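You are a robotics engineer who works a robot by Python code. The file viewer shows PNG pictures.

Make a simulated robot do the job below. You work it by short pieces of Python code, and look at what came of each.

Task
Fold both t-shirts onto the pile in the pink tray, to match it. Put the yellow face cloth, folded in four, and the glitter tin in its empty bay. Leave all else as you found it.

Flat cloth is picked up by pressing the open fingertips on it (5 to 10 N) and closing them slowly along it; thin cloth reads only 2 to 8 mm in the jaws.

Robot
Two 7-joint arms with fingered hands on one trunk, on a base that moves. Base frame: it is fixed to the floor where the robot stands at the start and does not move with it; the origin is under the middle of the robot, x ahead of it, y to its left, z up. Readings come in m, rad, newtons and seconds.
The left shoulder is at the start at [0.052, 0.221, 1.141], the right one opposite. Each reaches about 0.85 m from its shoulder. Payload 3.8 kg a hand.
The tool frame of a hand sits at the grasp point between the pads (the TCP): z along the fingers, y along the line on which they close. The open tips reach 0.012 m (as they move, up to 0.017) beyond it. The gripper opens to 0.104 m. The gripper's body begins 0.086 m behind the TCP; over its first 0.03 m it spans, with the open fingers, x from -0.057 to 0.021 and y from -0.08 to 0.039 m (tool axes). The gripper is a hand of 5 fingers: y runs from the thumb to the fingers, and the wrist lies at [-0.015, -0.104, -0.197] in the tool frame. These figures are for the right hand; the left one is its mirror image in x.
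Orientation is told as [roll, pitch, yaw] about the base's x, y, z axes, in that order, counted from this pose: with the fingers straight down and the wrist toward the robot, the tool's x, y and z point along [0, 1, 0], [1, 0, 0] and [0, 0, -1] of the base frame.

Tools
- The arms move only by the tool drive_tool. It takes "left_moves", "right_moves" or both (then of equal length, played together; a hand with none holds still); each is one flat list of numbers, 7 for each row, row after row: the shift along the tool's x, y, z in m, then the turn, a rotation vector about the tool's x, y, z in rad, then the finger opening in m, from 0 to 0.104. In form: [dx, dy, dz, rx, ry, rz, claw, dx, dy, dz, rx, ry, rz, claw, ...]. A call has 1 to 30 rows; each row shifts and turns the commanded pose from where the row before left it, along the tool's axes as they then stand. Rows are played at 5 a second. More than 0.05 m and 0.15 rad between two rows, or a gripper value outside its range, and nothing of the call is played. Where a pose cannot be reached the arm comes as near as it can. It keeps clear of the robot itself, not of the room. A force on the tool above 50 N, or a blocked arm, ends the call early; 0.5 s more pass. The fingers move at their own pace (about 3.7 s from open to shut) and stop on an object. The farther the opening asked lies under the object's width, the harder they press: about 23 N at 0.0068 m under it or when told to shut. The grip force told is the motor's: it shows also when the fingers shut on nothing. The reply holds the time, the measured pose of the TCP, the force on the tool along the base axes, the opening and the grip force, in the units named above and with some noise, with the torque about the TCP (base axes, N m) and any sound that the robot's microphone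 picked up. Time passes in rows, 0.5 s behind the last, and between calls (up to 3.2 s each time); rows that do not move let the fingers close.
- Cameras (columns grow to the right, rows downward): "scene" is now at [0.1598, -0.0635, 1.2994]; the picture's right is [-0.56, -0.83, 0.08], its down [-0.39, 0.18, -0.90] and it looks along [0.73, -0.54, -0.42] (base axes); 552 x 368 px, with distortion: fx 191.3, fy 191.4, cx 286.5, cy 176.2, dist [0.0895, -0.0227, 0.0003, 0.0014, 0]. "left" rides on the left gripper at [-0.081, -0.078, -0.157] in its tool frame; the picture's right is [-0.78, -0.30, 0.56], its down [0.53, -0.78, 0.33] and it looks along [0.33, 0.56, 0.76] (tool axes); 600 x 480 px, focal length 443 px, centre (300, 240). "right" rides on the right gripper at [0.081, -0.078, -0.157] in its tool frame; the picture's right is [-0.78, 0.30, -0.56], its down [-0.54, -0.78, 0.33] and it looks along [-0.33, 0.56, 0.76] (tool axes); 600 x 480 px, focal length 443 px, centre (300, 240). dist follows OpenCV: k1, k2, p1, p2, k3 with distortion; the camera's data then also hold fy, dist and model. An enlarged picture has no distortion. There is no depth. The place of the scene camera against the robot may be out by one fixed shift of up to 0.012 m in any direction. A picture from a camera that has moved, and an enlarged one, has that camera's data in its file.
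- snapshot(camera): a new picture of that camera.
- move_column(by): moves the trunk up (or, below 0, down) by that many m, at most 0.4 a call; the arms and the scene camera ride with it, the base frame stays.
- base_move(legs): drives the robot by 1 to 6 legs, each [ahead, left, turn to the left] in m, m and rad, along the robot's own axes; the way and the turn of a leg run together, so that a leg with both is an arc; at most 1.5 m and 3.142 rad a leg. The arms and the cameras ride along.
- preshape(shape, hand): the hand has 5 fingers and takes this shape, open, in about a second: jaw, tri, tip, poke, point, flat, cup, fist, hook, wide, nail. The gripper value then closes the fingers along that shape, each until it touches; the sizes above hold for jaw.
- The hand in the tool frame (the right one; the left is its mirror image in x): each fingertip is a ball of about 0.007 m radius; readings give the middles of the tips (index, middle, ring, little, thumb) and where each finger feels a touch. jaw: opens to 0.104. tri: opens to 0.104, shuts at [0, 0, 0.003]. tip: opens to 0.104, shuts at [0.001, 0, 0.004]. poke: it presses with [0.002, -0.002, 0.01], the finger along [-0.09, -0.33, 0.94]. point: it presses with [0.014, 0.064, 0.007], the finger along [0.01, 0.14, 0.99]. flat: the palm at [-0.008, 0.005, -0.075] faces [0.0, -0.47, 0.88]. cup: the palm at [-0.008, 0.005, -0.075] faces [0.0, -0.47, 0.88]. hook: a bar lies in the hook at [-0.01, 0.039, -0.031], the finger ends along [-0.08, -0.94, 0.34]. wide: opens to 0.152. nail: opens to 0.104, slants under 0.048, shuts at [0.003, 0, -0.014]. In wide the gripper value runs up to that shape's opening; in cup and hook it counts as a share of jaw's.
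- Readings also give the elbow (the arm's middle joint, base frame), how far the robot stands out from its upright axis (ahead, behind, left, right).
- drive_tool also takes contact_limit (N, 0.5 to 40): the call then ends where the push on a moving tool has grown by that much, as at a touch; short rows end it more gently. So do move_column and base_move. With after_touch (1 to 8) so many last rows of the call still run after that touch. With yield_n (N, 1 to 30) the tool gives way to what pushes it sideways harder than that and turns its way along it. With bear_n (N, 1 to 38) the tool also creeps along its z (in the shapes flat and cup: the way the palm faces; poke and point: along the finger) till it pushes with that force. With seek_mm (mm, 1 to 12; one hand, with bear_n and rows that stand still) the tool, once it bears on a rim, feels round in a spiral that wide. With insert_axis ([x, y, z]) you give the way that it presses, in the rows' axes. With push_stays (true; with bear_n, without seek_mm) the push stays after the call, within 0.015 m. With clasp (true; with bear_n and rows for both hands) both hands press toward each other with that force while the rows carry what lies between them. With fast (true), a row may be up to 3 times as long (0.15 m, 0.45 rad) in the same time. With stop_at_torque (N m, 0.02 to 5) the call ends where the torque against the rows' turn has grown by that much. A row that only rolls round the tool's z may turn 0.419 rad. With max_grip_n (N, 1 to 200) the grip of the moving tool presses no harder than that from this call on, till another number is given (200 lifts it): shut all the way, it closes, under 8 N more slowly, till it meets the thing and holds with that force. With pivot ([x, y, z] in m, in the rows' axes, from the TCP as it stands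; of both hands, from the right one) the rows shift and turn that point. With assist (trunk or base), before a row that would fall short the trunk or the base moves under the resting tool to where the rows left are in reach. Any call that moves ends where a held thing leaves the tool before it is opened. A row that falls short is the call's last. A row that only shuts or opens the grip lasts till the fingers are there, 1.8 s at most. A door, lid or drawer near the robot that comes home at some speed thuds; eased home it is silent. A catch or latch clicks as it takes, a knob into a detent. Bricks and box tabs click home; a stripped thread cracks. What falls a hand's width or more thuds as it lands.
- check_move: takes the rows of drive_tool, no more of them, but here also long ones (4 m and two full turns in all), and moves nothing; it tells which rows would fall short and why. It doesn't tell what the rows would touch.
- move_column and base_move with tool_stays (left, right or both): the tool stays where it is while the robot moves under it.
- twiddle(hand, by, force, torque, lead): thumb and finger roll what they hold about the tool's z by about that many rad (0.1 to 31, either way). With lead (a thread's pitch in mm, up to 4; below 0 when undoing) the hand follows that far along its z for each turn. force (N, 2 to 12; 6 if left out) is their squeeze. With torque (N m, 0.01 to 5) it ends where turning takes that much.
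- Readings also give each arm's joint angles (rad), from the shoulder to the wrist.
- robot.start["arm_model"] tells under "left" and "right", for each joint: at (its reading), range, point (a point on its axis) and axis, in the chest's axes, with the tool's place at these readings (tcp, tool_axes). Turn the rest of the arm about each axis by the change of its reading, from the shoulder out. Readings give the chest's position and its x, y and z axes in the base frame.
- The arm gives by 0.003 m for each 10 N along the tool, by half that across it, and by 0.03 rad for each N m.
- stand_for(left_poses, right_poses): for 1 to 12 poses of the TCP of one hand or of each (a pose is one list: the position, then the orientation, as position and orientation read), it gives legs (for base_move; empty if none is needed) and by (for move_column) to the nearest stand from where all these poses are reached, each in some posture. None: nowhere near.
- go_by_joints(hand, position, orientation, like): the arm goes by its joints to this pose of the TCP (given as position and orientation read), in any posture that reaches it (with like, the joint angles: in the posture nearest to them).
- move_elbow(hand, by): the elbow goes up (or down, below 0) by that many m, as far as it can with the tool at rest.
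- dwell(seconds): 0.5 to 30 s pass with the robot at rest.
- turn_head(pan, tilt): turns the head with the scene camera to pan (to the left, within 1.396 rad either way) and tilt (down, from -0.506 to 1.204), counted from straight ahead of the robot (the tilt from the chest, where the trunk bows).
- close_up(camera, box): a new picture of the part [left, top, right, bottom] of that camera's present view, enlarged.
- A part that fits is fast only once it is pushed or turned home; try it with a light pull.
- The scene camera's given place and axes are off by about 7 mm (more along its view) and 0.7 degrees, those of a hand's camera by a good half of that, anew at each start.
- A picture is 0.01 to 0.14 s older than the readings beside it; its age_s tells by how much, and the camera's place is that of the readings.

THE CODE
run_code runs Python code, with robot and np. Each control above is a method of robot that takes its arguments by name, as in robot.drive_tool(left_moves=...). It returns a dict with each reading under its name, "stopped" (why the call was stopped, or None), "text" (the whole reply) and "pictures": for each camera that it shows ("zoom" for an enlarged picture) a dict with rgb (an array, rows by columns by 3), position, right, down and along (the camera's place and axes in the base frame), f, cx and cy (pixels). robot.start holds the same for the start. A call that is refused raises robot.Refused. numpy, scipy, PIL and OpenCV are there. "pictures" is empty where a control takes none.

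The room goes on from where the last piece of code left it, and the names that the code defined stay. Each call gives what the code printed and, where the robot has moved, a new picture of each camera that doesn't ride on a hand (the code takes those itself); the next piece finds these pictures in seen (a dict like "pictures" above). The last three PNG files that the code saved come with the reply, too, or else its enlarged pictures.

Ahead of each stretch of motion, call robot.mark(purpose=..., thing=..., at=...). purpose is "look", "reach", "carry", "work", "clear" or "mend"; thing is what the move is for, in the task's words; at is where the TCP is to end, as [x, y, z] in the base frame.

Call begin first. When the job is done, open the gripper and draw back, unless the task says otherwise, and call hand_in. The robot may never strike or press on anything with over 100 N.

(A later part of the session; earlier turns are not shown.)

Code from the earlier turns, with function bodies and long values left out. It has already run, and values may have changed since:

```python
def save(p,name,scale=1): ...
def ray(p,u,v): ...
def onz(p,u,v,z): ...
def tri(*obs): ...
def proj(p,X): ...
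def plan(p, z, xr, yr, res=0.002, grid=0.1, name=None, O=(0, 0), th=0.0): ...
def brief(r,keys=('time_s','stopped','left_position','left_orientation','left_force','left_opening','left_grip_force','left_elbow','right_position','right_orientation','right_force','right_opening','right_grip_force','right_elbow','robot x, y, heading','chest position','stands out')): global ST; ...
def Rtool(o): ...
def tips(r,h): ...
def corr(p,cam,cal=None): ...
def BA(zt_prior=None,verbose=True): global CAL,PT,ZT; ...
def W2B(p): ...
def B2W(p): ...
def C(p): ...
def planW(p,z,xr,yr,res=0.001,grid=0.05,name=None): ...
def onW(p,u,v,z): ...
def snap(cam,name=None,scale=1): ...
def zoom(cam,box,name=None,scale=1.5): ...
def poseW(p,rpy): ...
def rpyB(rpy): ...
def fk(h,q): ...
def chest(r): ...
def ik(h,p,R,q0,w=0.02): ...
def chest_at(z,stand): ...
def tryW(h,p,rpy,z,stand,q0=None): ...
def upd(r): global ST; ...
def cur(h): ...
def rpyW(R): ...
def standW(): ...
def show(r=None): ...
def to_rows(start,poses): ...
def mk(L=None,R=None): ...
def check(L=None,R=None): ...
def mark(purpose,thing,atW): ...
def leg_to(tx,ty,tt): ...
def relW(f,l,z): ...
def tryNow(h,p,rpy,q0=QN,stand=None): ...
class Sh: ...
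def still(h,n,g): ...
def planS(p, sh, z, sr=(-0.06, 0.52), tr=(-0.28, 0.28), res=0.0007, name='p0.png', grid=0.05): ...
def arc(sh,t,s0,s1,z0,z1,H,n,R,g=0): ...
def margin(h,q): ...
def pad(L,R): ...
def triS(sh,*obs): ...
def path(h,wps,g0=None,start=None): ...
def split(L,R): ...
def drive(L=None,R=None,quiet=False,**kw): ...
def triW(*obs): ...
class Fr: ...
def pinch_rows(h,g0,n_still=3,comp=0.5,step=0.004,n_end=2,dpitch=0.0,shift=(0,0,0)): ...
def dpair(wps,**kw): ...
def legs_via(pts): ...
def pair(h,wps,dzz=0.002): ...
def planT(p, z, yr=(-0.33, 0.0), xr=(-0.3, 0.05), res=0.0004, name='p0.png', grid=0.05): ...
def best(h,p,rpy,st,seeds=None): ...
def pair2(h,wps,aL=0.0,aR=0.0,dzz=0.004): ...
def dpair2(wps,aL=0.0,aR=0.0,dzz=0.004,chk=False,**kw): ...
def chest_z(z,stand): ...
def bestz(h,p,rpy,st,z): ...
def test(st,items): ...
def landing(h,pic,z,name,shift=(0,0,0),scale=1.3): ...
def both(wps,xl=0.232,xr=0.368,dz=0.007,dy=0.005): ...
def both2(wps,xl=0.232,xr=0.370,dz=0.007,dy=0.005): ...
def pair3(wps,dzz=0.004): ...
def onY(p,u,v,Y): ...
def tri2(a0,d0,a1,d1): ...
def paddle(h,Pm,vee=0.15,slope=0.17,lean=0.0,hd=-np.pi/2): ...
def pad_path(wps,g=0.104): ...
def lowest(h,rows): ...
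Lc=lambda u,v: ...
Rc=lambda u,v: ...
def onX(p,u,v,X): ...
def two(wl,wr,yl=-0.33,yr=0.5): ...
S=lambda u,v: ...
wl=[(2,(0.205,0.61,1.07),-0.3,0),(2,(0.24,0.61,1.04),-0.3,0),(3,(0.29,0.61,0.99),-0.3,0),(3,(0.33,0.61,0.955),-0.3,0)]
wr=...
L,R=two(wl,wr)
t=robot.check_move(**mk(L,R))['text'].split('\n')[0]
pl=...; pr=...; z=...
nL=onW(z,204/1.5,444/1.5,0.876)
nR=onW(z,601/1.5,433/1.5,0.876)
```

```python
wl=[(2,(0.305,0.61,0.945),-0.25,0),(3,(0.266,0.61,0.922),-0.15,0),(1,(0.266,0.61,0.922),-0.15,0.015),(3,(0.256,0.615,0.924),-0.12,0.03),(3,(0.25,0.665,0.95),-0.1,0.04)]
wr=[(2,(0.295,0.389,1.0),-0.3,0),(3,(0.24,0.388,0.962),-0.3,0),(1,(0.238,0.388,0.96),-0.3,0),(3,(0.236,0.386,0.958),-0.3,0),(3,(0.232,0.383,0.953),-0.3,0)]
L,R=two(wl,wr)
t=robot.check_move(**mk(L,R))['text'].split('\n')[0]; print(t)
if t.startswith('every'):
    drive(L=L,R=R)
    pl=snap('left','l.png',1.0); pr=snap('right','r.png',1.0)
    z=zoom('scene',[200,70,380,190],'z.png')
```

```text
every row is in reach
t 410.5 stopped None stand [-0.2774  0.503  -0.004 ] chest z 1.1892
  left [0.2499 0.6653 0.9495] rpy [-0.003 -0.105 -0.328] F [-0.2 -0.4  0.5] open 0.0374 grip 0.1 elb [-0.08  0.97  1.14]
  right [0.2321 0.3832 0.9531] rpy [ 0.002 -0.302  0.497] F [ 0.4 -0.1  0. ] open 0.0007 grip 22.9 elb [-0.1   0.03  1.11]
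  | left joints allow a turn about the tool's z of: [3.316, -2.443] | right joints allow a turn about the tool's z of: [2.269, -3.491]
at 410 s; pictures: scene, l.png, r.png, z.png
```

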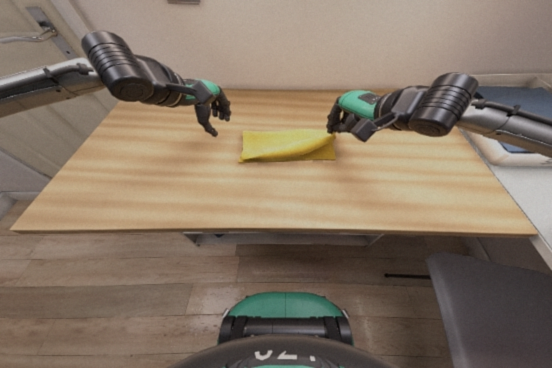

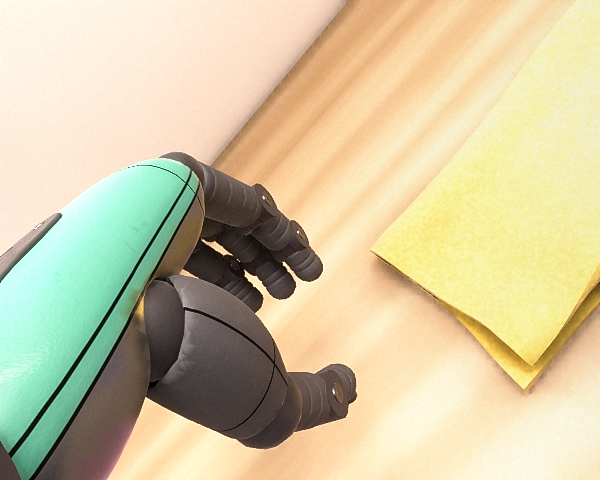

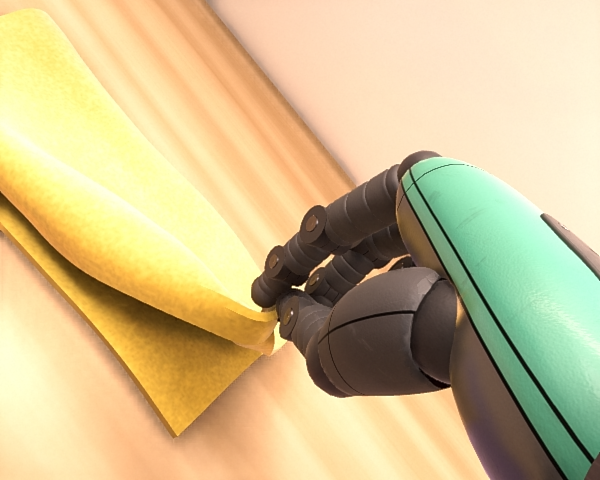

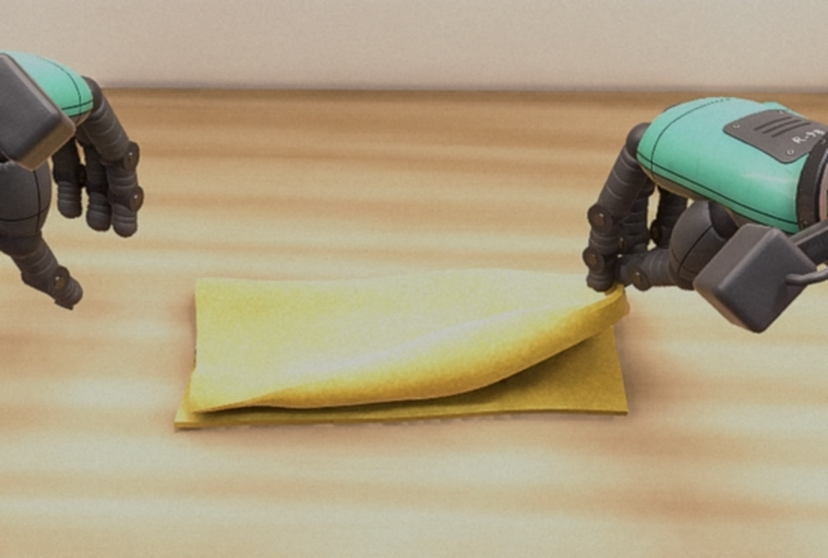

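```python
R=path('right',[(3,(0.211,0.374,0.925),[0,-0.25,0.5],0),(1,(0.211,0.374,0.925),[0,-0.25,0.5],0.015),(2,(0.207,0.372,0.926),[0,-0.2,0.55],0.025),(4,(0.215,0.345,0.96),[0,-0.1,0.85],0.045)],g0=0)
drive(R=R)
pl=snap('left','l.png',1.0); pr=snap('right','r.png',1.0)
z=zoom('scene',[200,70,380,190],'z.png')
```

```text
t 414.0 stopped None stand [-0.2774  0.503  -0.004 ] chest z 1.1892
  left [0.2501 0.6651 0.9493] rpy [-0.003 -0.103 -0.327] F [-0.4 -0.5  0.2] open 0.0374 grip 0.2 elb [-0.08  0.97  1.14]
  right [0.215  0.3453 0.9599] rpy [ 0.001 -0.1    0.85 ] F [0.4 0.1 0.1] open 0.0451 grip 0.0 elb [-0.1   0.02  1.13]
  | right joints allow a turn about the tool's z of: [2.793, -2.967]
at 414 s; pictures: scene, l.png, r.png, z.png
```

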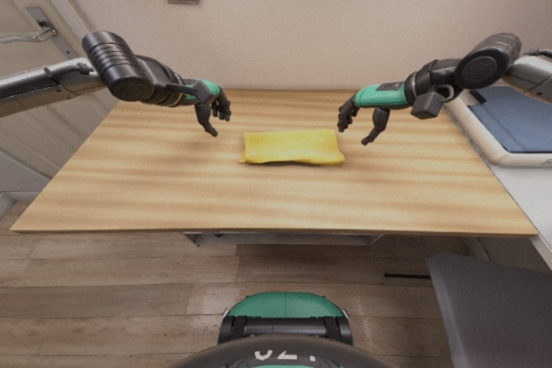

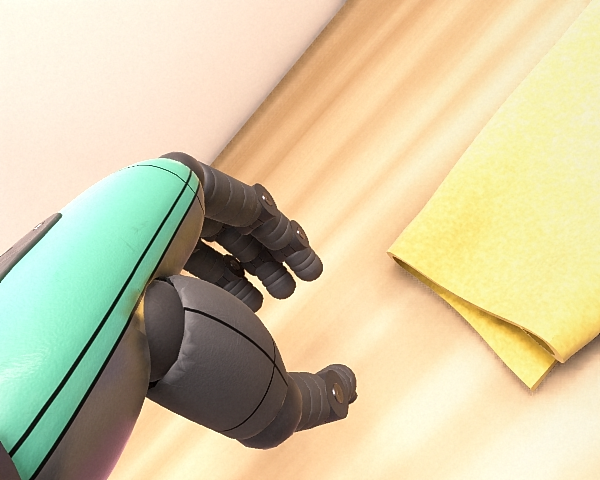

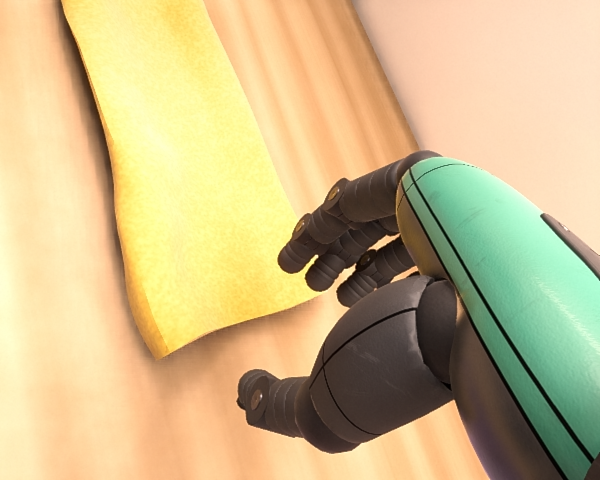

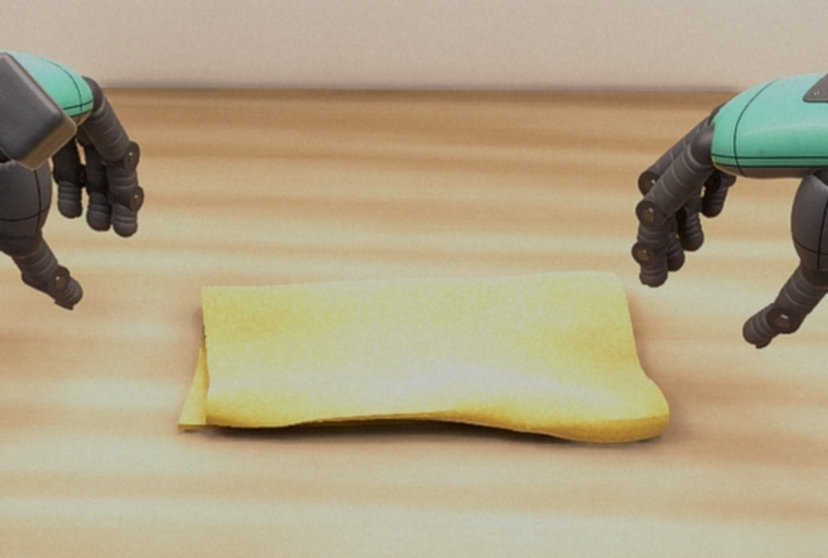

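```python
z=zoom('scene',[230,118,354,178],'z.png',2)
zl=zoom('left',[370,200,600,400],'l.png',1.3); zr=zoom('right',[50,150,350,390],'r.png',1.3)
```

```text
at 414 s; pictures: z.png, l.png, r.png
```

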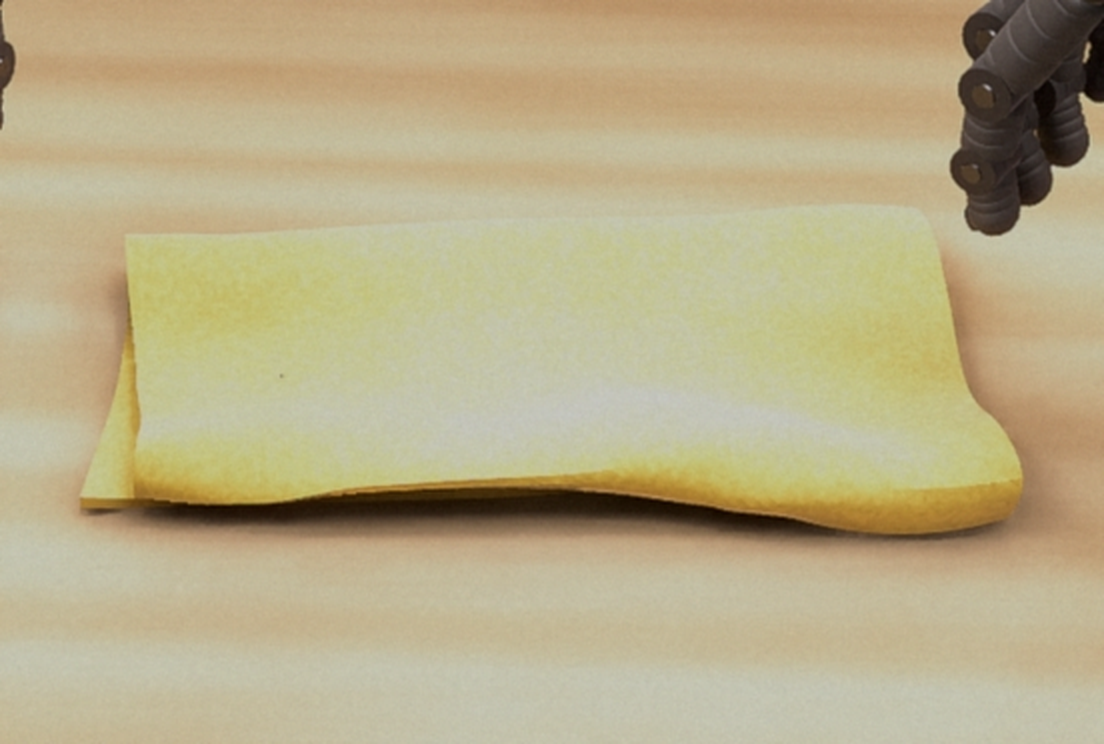

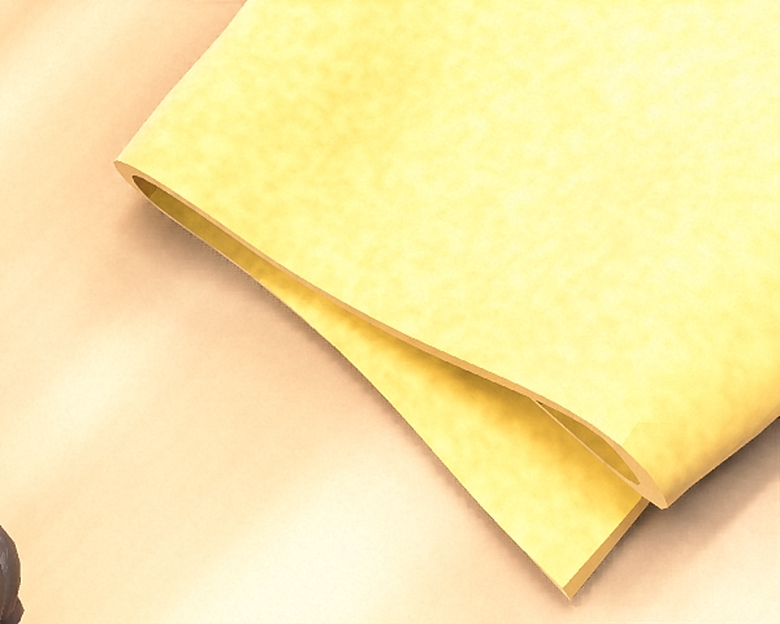

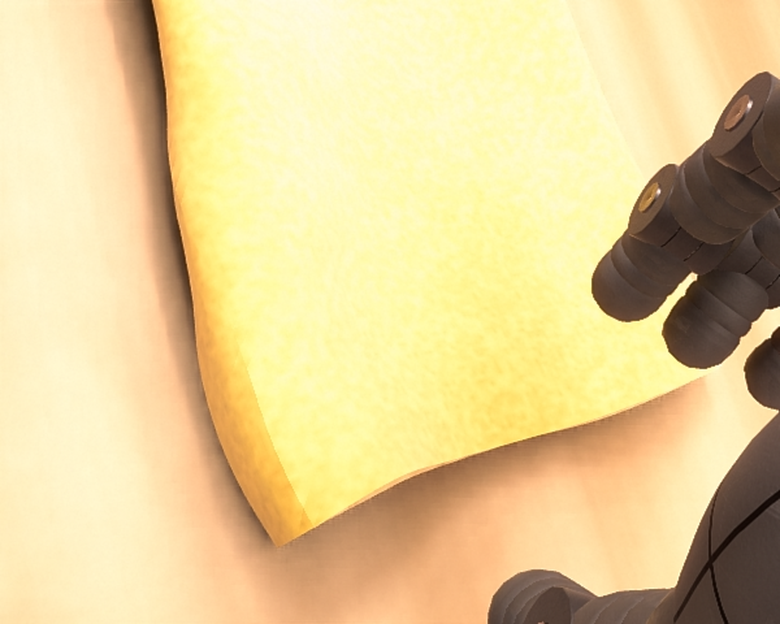

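```python
planW(z,0.88,(0.14,0.38),(0.31,0.67),0.0004,name='p0.png')
planW(pl,0.874,(0.14,0.38),(0.45,0.67),0.0004,name='p1.png')
planW(pr,0.884,(0.14,0.38),(0.31,0.6),0.0004,name='p2.png')
```

```text
at 414 s; pictures: p0.png, p1.png, p2.png
```

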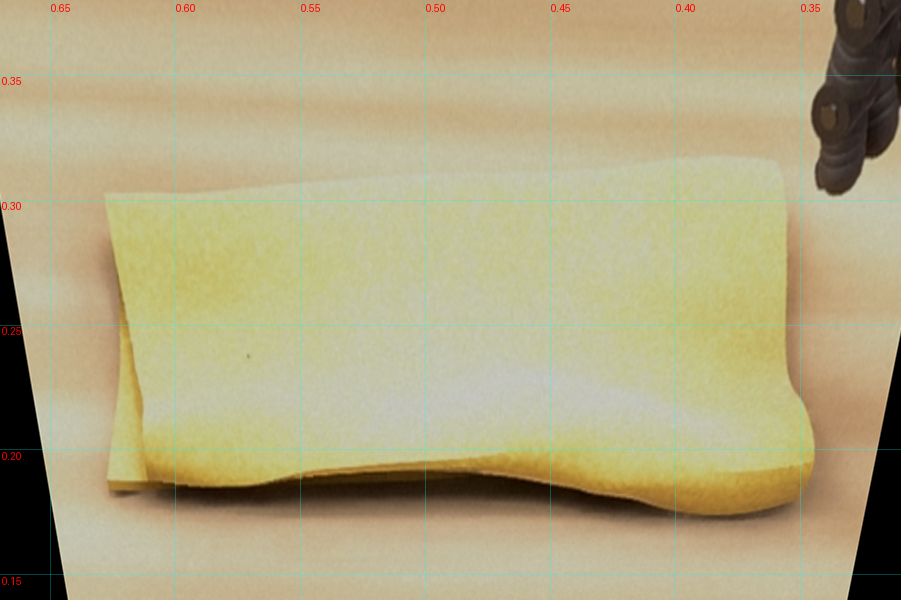

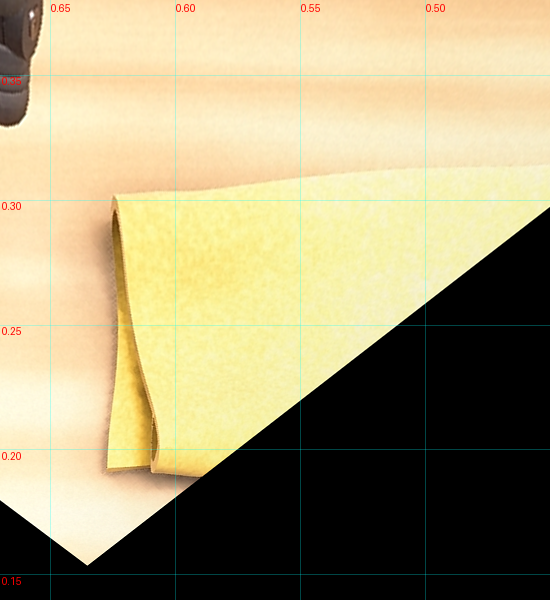

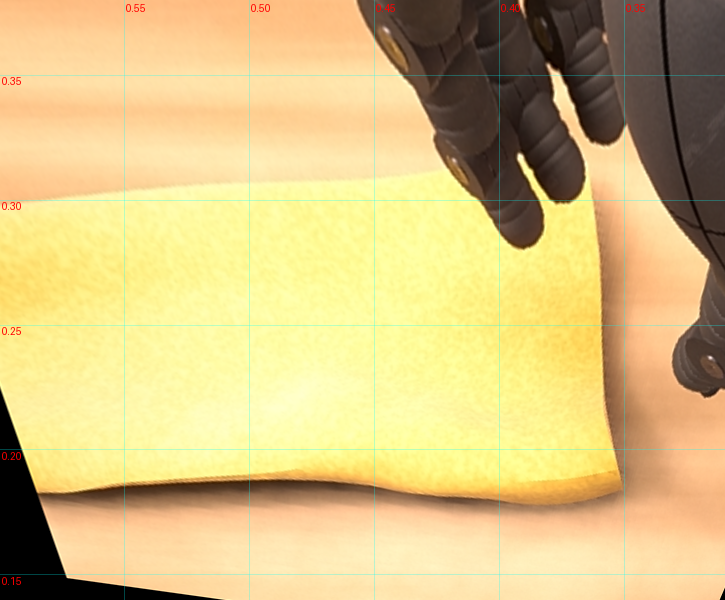

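```python
def tipoff(h,rpy,g):
    # world offsets of thumb and middle fingertip centres from the TCP
    R_=Rtool(rpy); sg=1 if h=='left' else -1
    return R_@np.array([sg*0.002,-(g/2+0.0075),0.0027]), R_@np.array([sg*0.011,g/2+0.007,0.004])
rp=[0,-0.75,-0.12]; th_,mf_=tipoff('left',rp,0.036); print(th_,mf_)
T0=np.array([0.158,0.505,0.863+0.007+0.012])
mark('mend','yellow face cloth',T0-th_)
L=path('left',[(5,(0.18,0.56,0.945),[0,-0.5,-0.2],0.036),(4,T0-th_,rp,0.036)])
R=path('right',[(9,(0.235,0.325,0.96),[0,-0.1,1.3],0.06)])
L2=L+path('left',[(3,T0-th_+[0,0,-0.012],None,None),(4,T0-th_+[0.035,0,-0.007],None,None),(4,T0-th_+[0.08,0.015,0.01],None,None)],start=L[-1][:2])
print(robot.check_move(**mk(L2,R+[R[-1]]*11))['text'].split('\n')[0])
```

```text
[-0.0165  0.004  -0.0194] [0.0222 0.0084 0.0141]
every row is in reach
at 414 s; pictures: scene
```

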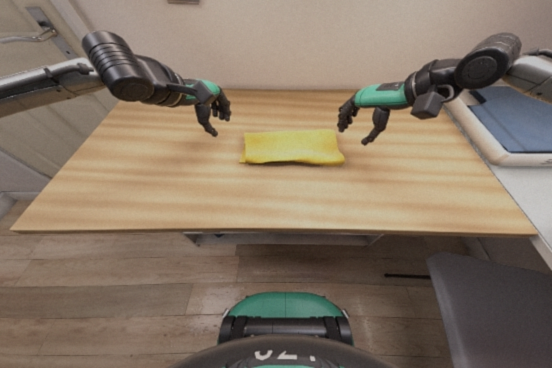

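```python
drive(L=L,R=R)
pl=snap('left','l.png',1.3); pr=snap('right','r.png',1.3)
z=zoom('scene',[200,100,380,220],'z.png')
```

```text
t 416.3 stopped None stand [-0.2774  0.503  -0.004 ] chest z 1.1903
  left [0.1734 0.5011 0.9009] rpy [ 0.005 -0.749 -0.129] F [-0.1 -0.   0.2] open 0.0355 grip 0.0 elb [-0.05  0.87  1.02]
  right [0.2353 0.3243 0.9596] rpy [-0.002 -0.103  1.305] F [ 0.2  0.2 -0.2] open 0.0603 grip 0.1 elb [-0.07  0.05  1.12]
  | left joints allow a turn about the tool's z of: [2.094, -1.745] | right joints allow a turn about the tool's z of: [3.491, -2.269]
at 416 s; pictures: scene, l.png, r.png, z.png
```

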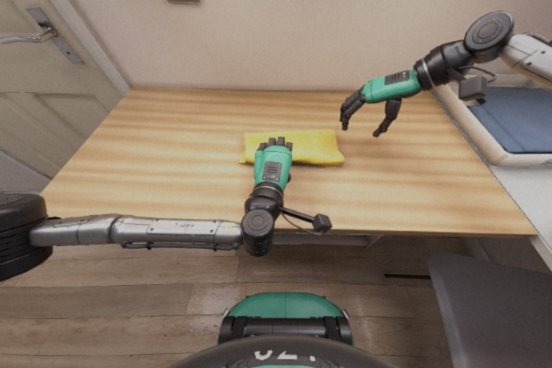

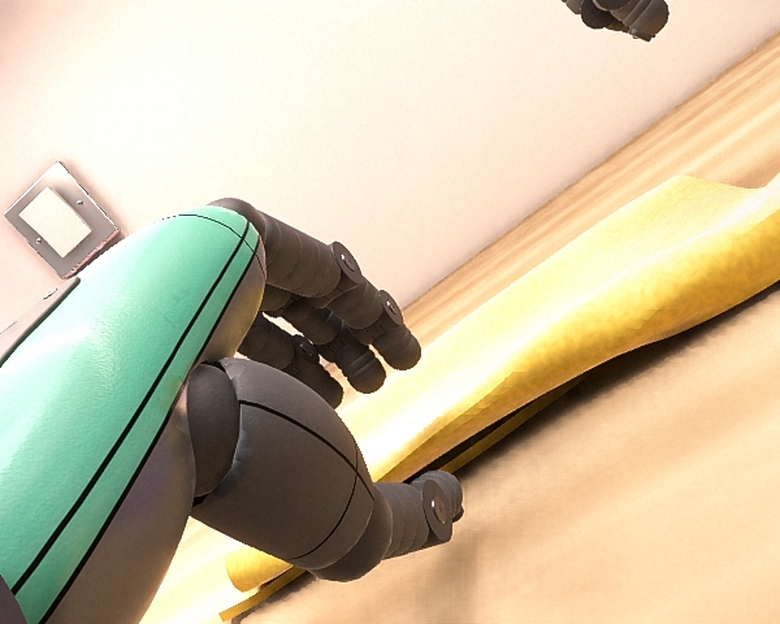

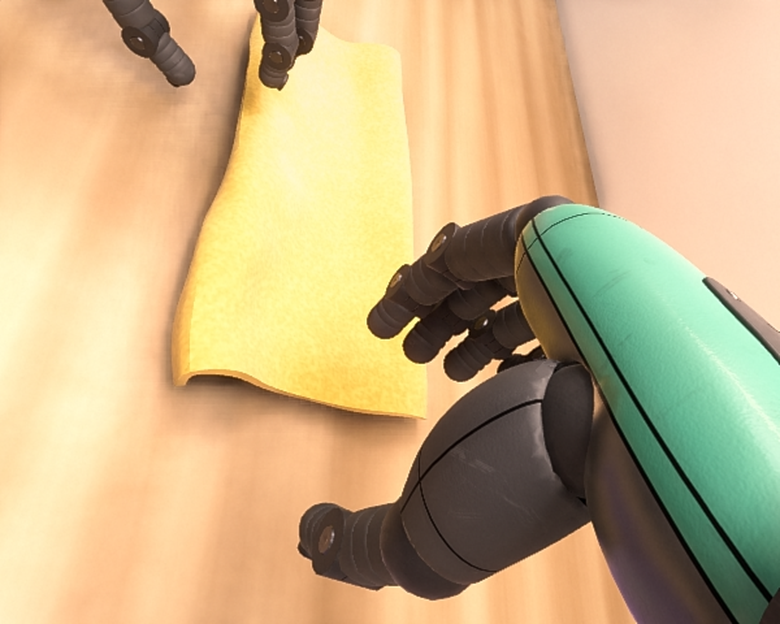

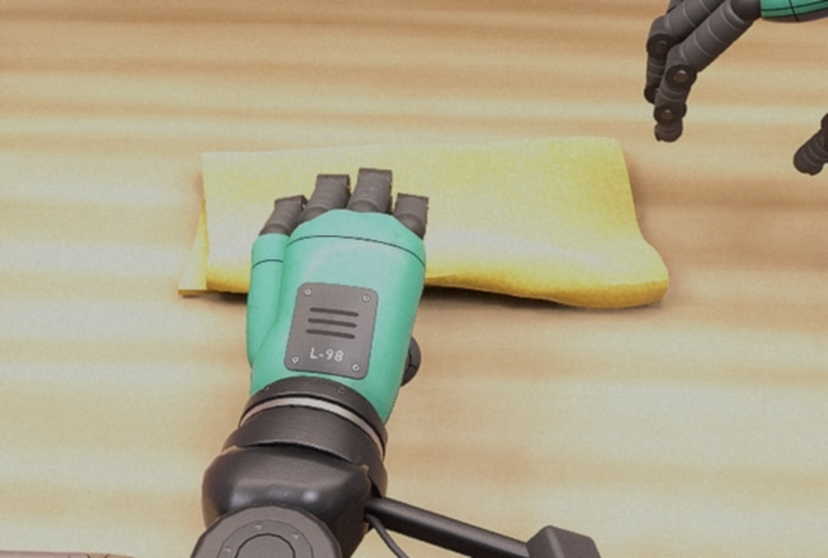

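```python
zl=zoom('left',[270,260,470,420],'l.png',1.5)
# right camera looks along the edge: gives X' of the top edge
for u,v in [(244,80),(238,120),(232,160)]:
    print([np.round(onW(pr,u/1.3,v/1.3,zz),3).tolist() for zz in (0.885,0.895)])
for nm,u,v in [('top low rim',430,465),('top low rim',470,437),('top low rim',510,412),('bot upper',450,466),('bot upper',490,438),('bot lower',455,472),('bot lower',500,442)]:
    print(nm,[np.round(onX(pl,u/1.3,v/1.3,X),4).tolist() for X in (0.18,0.19)])
p,R_=cur('left'); print(p+np.array(ST['left_fingertips'])@R_.T)
```

```text
[[0.187, 0.532, 0.885], [0.184, 0.52, 0.895]]
[[0.188, 0.501, 0.885], [0.186, 0.49, 0.895]]
[[0.19, 0.472, 0.885], [0.188, 0.462, 0.895]]
top low rim [[0.18, 0.5097, 0.8793], [0.19, 0.5134, 0.8746]]
top low rim [[0.18, 0.492, 0.8799], [0.19, 0.4946, 0.8752]]
top low rim [[0.18, 0.4756, 0.8795], [0.19, 0.4773, 0.8748]]
bot upper [[0.18, 0.5043, 0.8749], [0.19, 0.5076, 0.87]]
bot upper [[0.18, 0.4867, 0.8755], [0.19, 0.4891, 0.8706]]
bot lower [[0.18, 0.5043, 0.8719], [0.19, 0.5076, 0.8669]]
bot lower [[0.18, 0.4848, 0.8723], [0.19, 0.4871, 0.8672]]
[[0.1931 0.4926 0.9151]
 [0.1958 0.5093 0.9151]
 [0.1949 0.5268 0.9182]
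 [0.1909 0.5416 0.9289]
 [0.1555 0.503  0.8801]]
at 416 s; pictures: l.png
```

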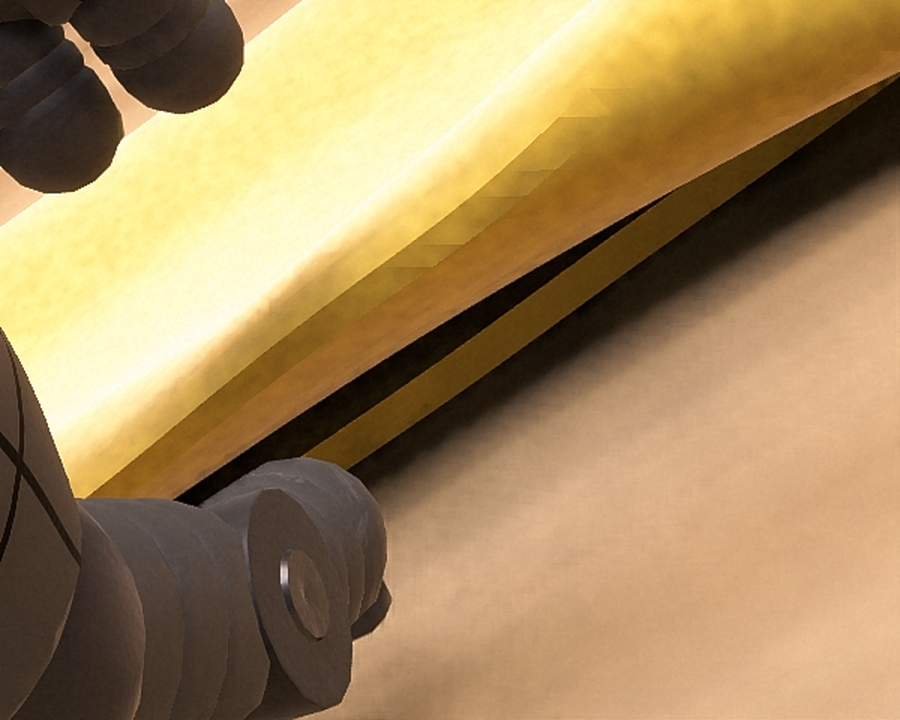

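```python
p,R_=cur('left')
L=path('left',[(1,p+[0.012,0,-0.002],None,0.036),(3,p+[0.036,0,-0.002],None,0.036),(8,p+[0.038,0,0.0],None,0.0),(1,None,None,0)])
drive(L=L,max_grip_n=14)
pl=snap('left','l.png',1.3); pr=snap('right','r.png',1.3)
```

```text
t 420.4 stopped None stand [-0.2774  0.503  -0.004 ] chest z 1.1903
  left [0.2115 0.5014 0.9009] rpy [ 0.005 -0.745 -0.129] F [-0.5  0.4  0.3] open 0.0074 grip 14.5 elb [-0.04  0.87  1.02]
  right [0.2352 0.3243 0.9596] rpy [-0.002 -0.101  1.304] F [ 0.  -0.1 -0.2] open 0.0603 grip 0.1 elb [-0.07  0.05  1.12]
  | left joints allow a turn about the tool's z of: [1.92, -1.745]
at 420 s; pictures: scene, l.png, r.png
```

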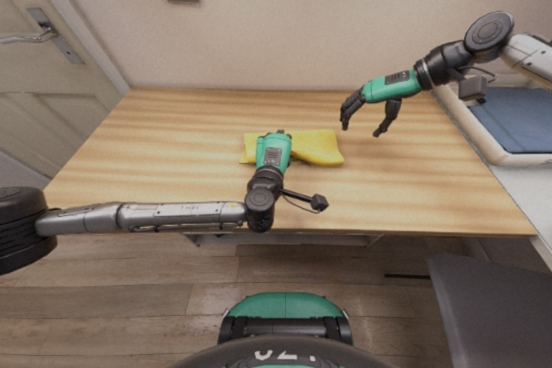

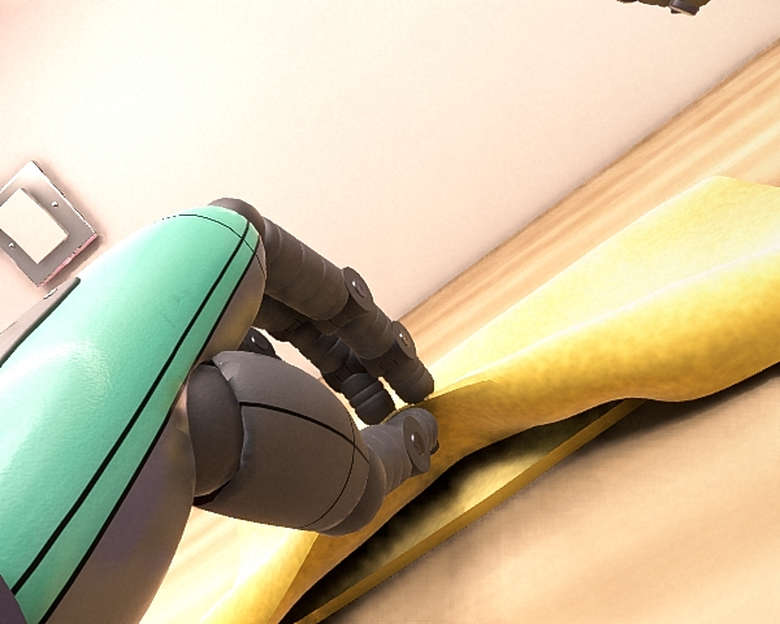

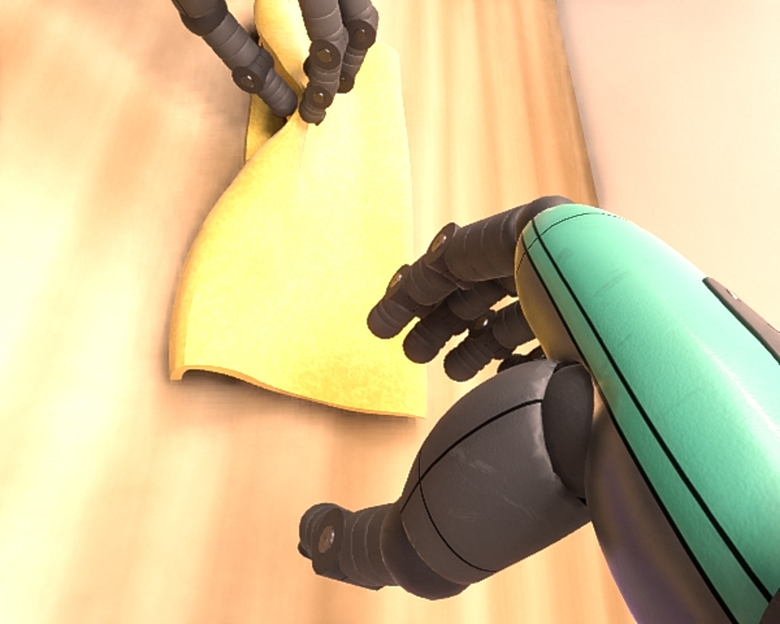

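```python
L=path('left',[(3,(0.228,0.503,0.935),[0,-0.7,-0.1],0),(3,(0.275,0.505,0.975),[0,-0.6,-0.08],0),(2,(0.315,0.505,0.99),[0,-0.55,-0.06],0)],g0=0)
drive(L=L)
pl=snap('left','l.png',1.3); pr=snap('right','r.png',1.3)
z=zoom('scene',[200,70,380,190],'z.png')
```

```text
t 422.4 stopped None stand [-0.2774  0.503  -0.004 ] chest z 1.19
  left [0.3153 0.5053 0.9902] rpy [-0.    -0.55  -0.056] F [-0.2  0.  -0.1] open 0.0056 grip 14.2 elb [0.01 0.84 1.08]
  right [0.2354 0.3239 0.9593] rpy [-0.002 -0.101  1.304] F [ 0.4 -0.1 -0.3] open 0.0603 grip 0.1 elb [-0.07  0.05  1.12]
  | left joints allow a turn about the tool's z of: [1.222, -1.222]
at 423 s; pictures: scene, l.png, r.png, z.png
```

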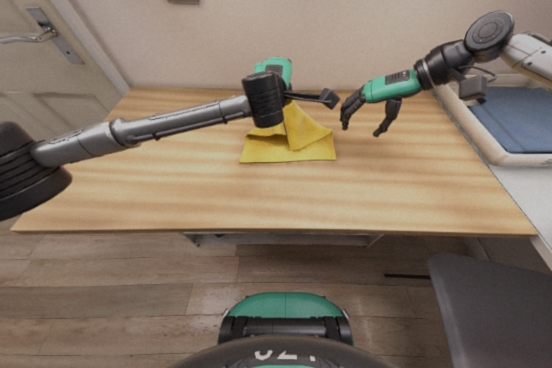

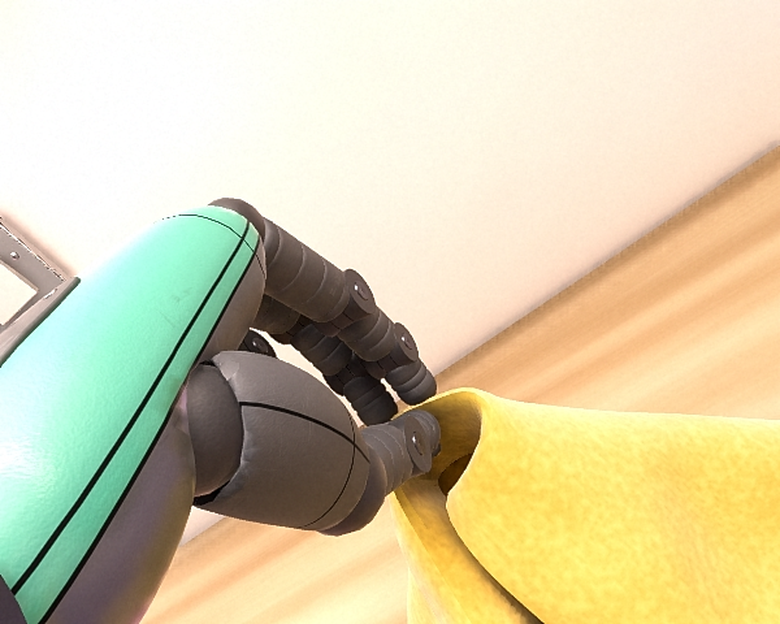

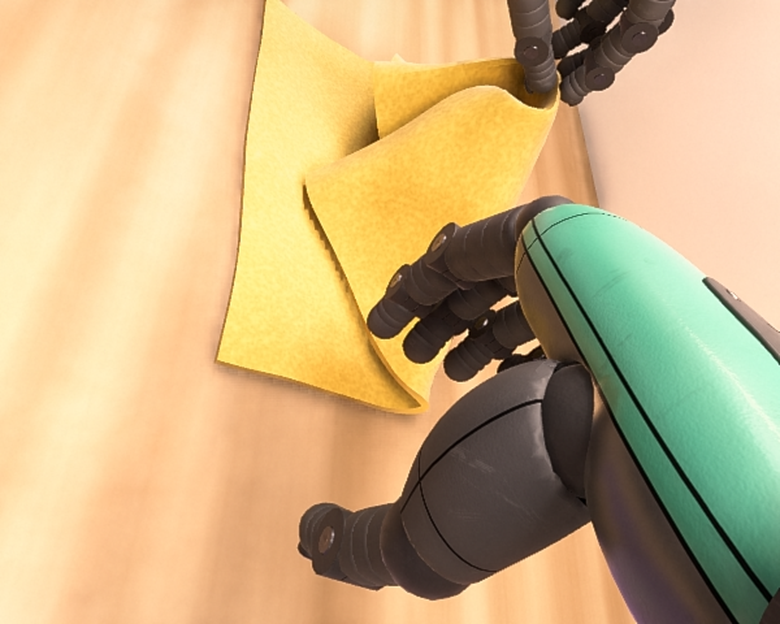

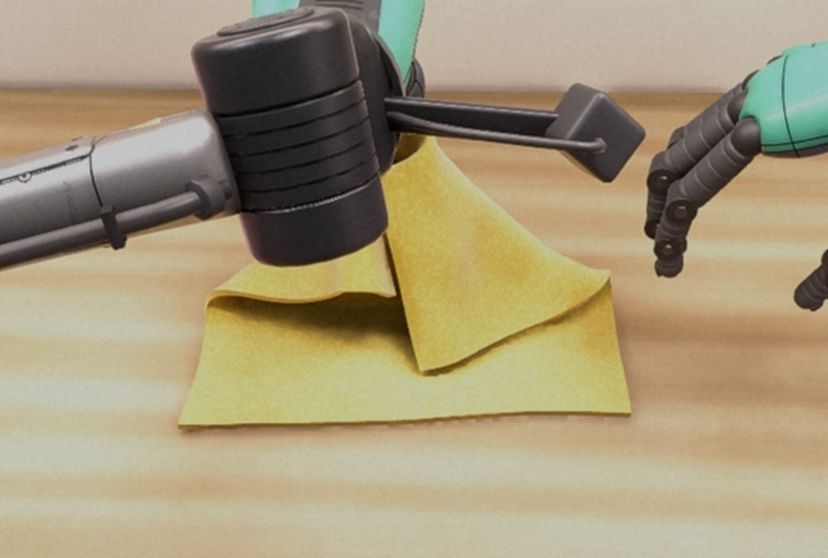

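```python
L=path('left',[(3,(0.375,0.507,0.965),[0,-0.45,-0.05],0),(4,(0.428,0.51,0.905),[0,-0.3,-0.05],0)],g0=0)
t=robot.check_move(**mk(L,None))['text'].split('\n')[0]; print(t)
if t.startswith('every'):
    drive(L=L)
    pl=snap('left','l.png',1.3); pr=snap('right','r.png',1.3)
    z=zoom('scene',[200,70,380,190],'z.png')
```

```text
every row is in reach
t 424.9 stopped None stand [-0.2774  0.503  -0.004 ] chest z 1.1898
  left [0.4281 0.5093 0.9059] rpy [-0.001 -0.305 -0.054] F [-1.1 -0.3  0.5] open 0.0056 grip 13.5 elb [0.03 0.76 1.08]
  right [0.2354 0.3241 0.9596] rpy [-0.002 -0.101  1.304] F [0.5 0.1 0. ] open 0.0603 grip 0.1 elb [-0.07  0.05  1.12]
  | left joints allow a turn about the tool's z of: [0.698, -1.047]
at 425 s; pictures: scene, l.png, r.png, z.png
```

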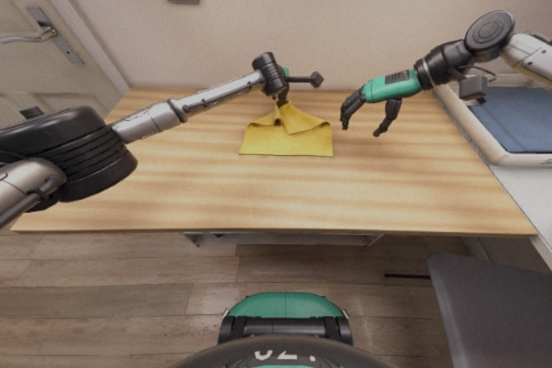

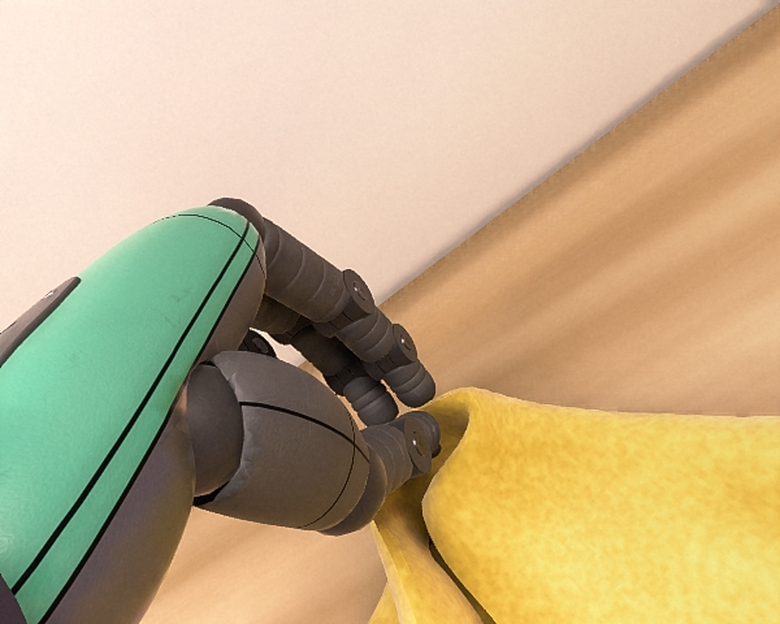

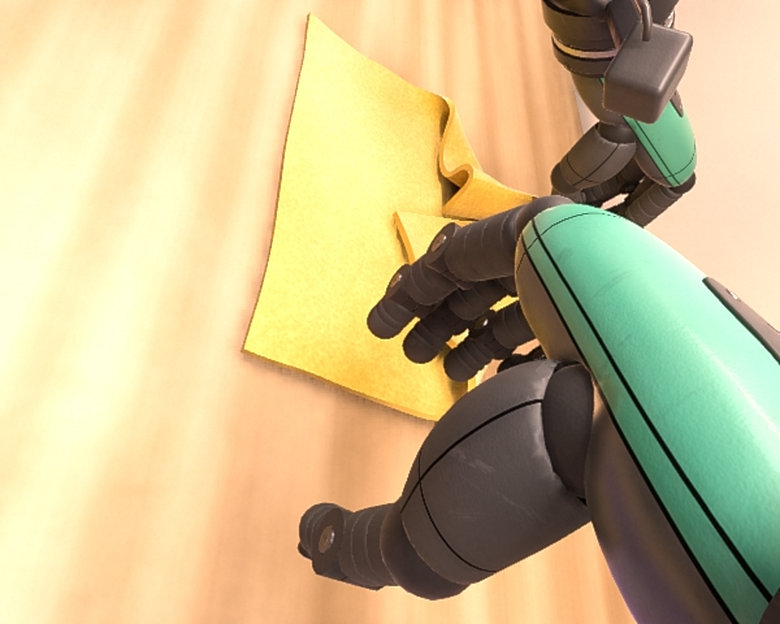

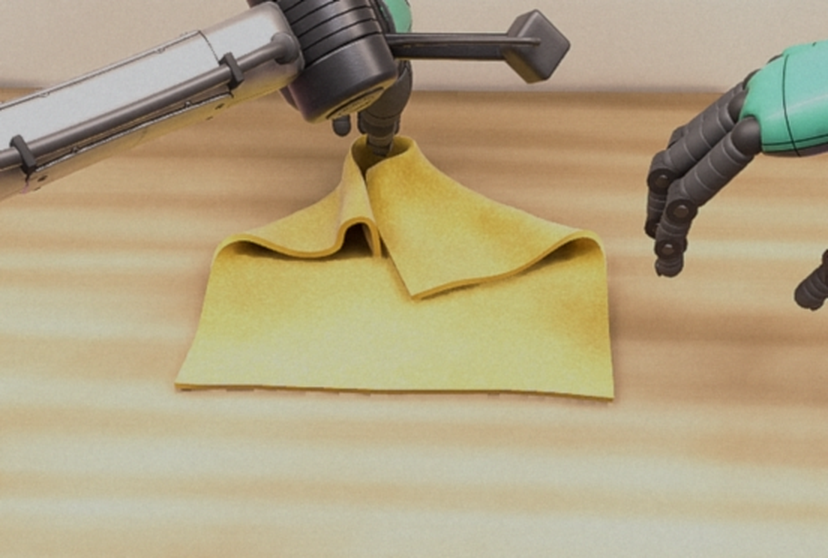

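```python
L=path('left',[(1,None,None,0.016),(2,(0.432,0.51,0.908),None,0.026),(3,(0.43,0.515,0.955),[0,-0.3,-0.1],0.036),(4,(0.35,0.62,0.99),[0,-0.15,-0.3],0.05)],g0=0)
drive(L=L)
pl=snap('left','l.png',1.3); pr=snap('right','r.png',1.3)
z=zoom('scene',[210,80,360,180],'z.png')
```

```text
t 428.2 stopped None stand [-0.2773  0.5029 -0.004 ] chest z 1.1895
  left [0.35   0.6202 0.9898] rpy [-0.    -0.145 -0.302] F [-0.1 -0.1  0.2] open 0.0492 grip 0.0 elb [-0.01  0.9   1.13]
  right [0.2354 0.3242 0.9594] rpy [-0.002 -0.101  1.304] F [ 0.4  0.1 -0.4] open 0.0603 grip 0.0 elb [-0.07  0.05  1.12]
  | left joints allow a turn about the tool's z of: [1.745, -2.269]
at 428 s; pictures: scene, l.png, r.png, z.png
```

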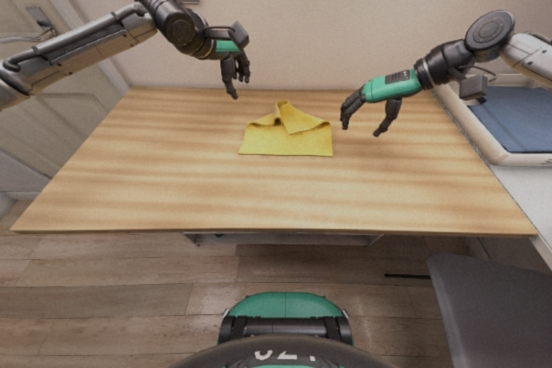

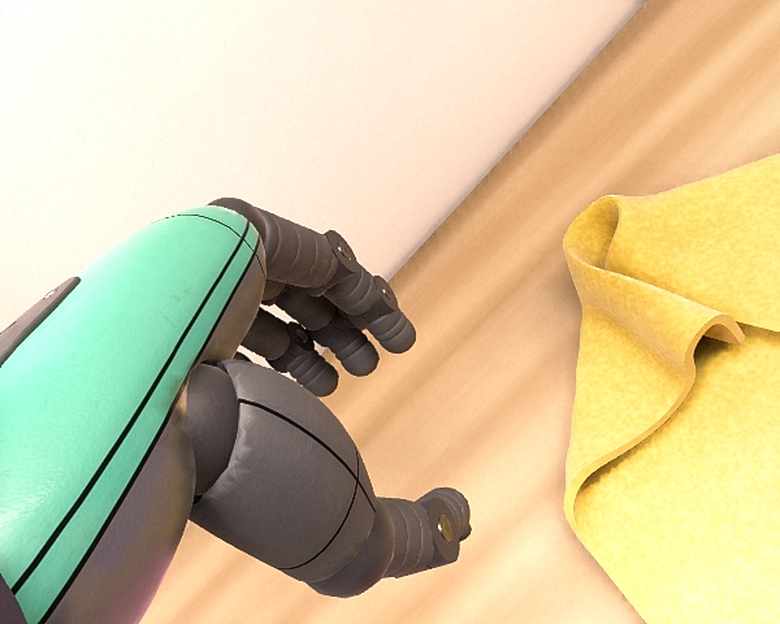

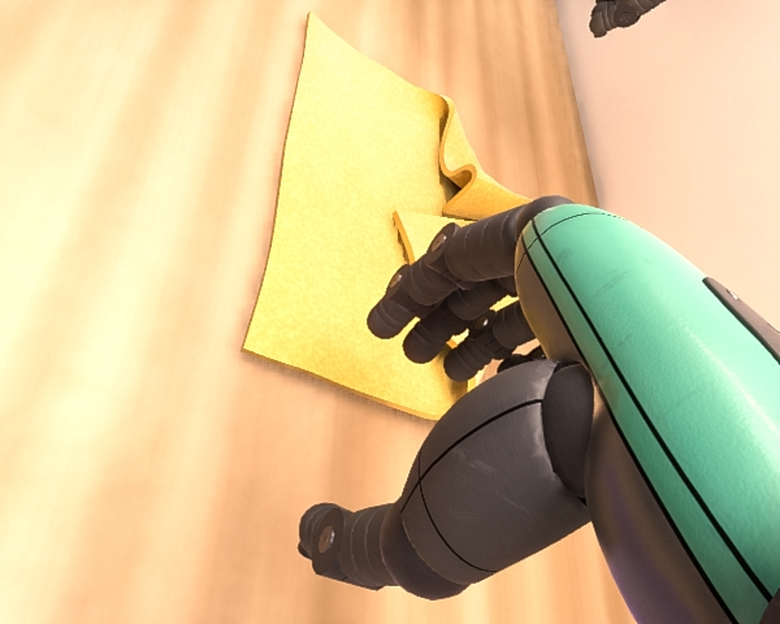

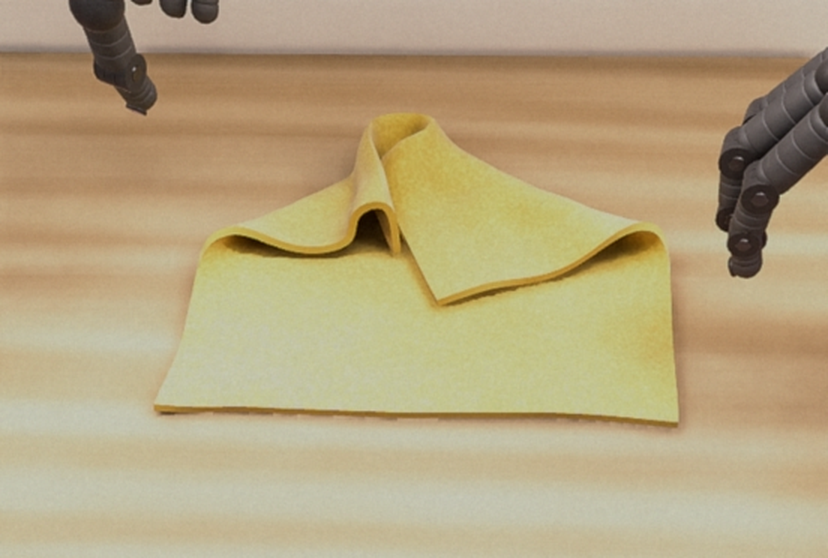

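```python
nL=onW(z,155/1.5,406/1.5,0.876); nR=onW(z,678/1.5,421/1.5,0.876); print(nL,nR,np.linalg.norm(nL-nR))
print('loops',onW(z,205/1.5,255/1.5,0.878),onW(z,669/1.5,255/1.5,0.878))
ey=(nL-nR)/np.linalg.norm(nL-nR); ex=np.array([ey[1],-ey[0],0]); yaw0=np.arctan2(ex[1],ex[0]); print(yaw0)
al=0.25; g=0.047
def tcp_for(h,corner,inside=0.008,side=0.026):
    sg=1 if h=='left' else -1; y=yaw0-sg*al; d=np.array([np.cos(y),np.sin(y),0])
    th=corner+inside*ex-sg*side*ey
    return th+d*(g/2+0.0075),y
tL,yL=tcp_for('left',nL); tR,yR=tcp_for('right',nR); print(tL,tR)
mark('mend','yellow face cloth',(tL[0],tL[1],0.88))
L=path('left',[(9,(tL[0],tL[1],0.905),[0,0,yL],g)])
R=path('right',[(9,(tR[0],tR[1],0.913),[0,0,yR],g)])
t=robot.check_move(**mk(L,R))['text'].split('\n')[0]; print(t)
if t.startswith('every'):
    drive(L=L,R=R)
    pl=snap('left'); pr=snap('right'); landing('left',pl,0.871,'l.png'); landing('right',pr,0.879,'r.png')
```

```text
[0.2221 0.6344 0.876 ] [0.2121 0.3737 0.876 ] 0.26088579835275255
loops [0.3332 0.6222 0.878 ] [0.3331 0.3626 0.878 ]
-0.03843806921116539
[0.2588 0.5993 0.876 ] [0.2514 0.4059 0.876 ]
every row is in reach
t 430.5 stopped None stand [-0.2774  0.503  -0.004 ] chest z 1.19
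  left [0.259  0.5993 0.9048] rpy [-0.002  0.    -0.281] F [-0.3 -0.4  0.5] open 0.0477 grip 0.0 elb [-0.03  0.91  1.1 ]
  right [0.2524 0.4064 0.9138] rpy [0.004 0.    0.203] F [ 0.3 -0.2  0.2] open 0.0477 grip 0.1 elb [-0.03  0.09  1.1 ]
  | left joints allow a turn about the tool's z of: [3.142, -2.618] | right joints allow a turn about the tool's z of: [2.443, -3.316]
left [[0.287, 0.585], [0.292, 0.602], [0.296, 0.618], [0.303, 0.632], [0.228, 0.608]]
right [[0.281, 0.419], [0.284, 0.402], [0.288, 0.385], [0.293, 0.371], [0.221, 0.4]]
at 430 s; pictures: scene, l.png, r.png
```

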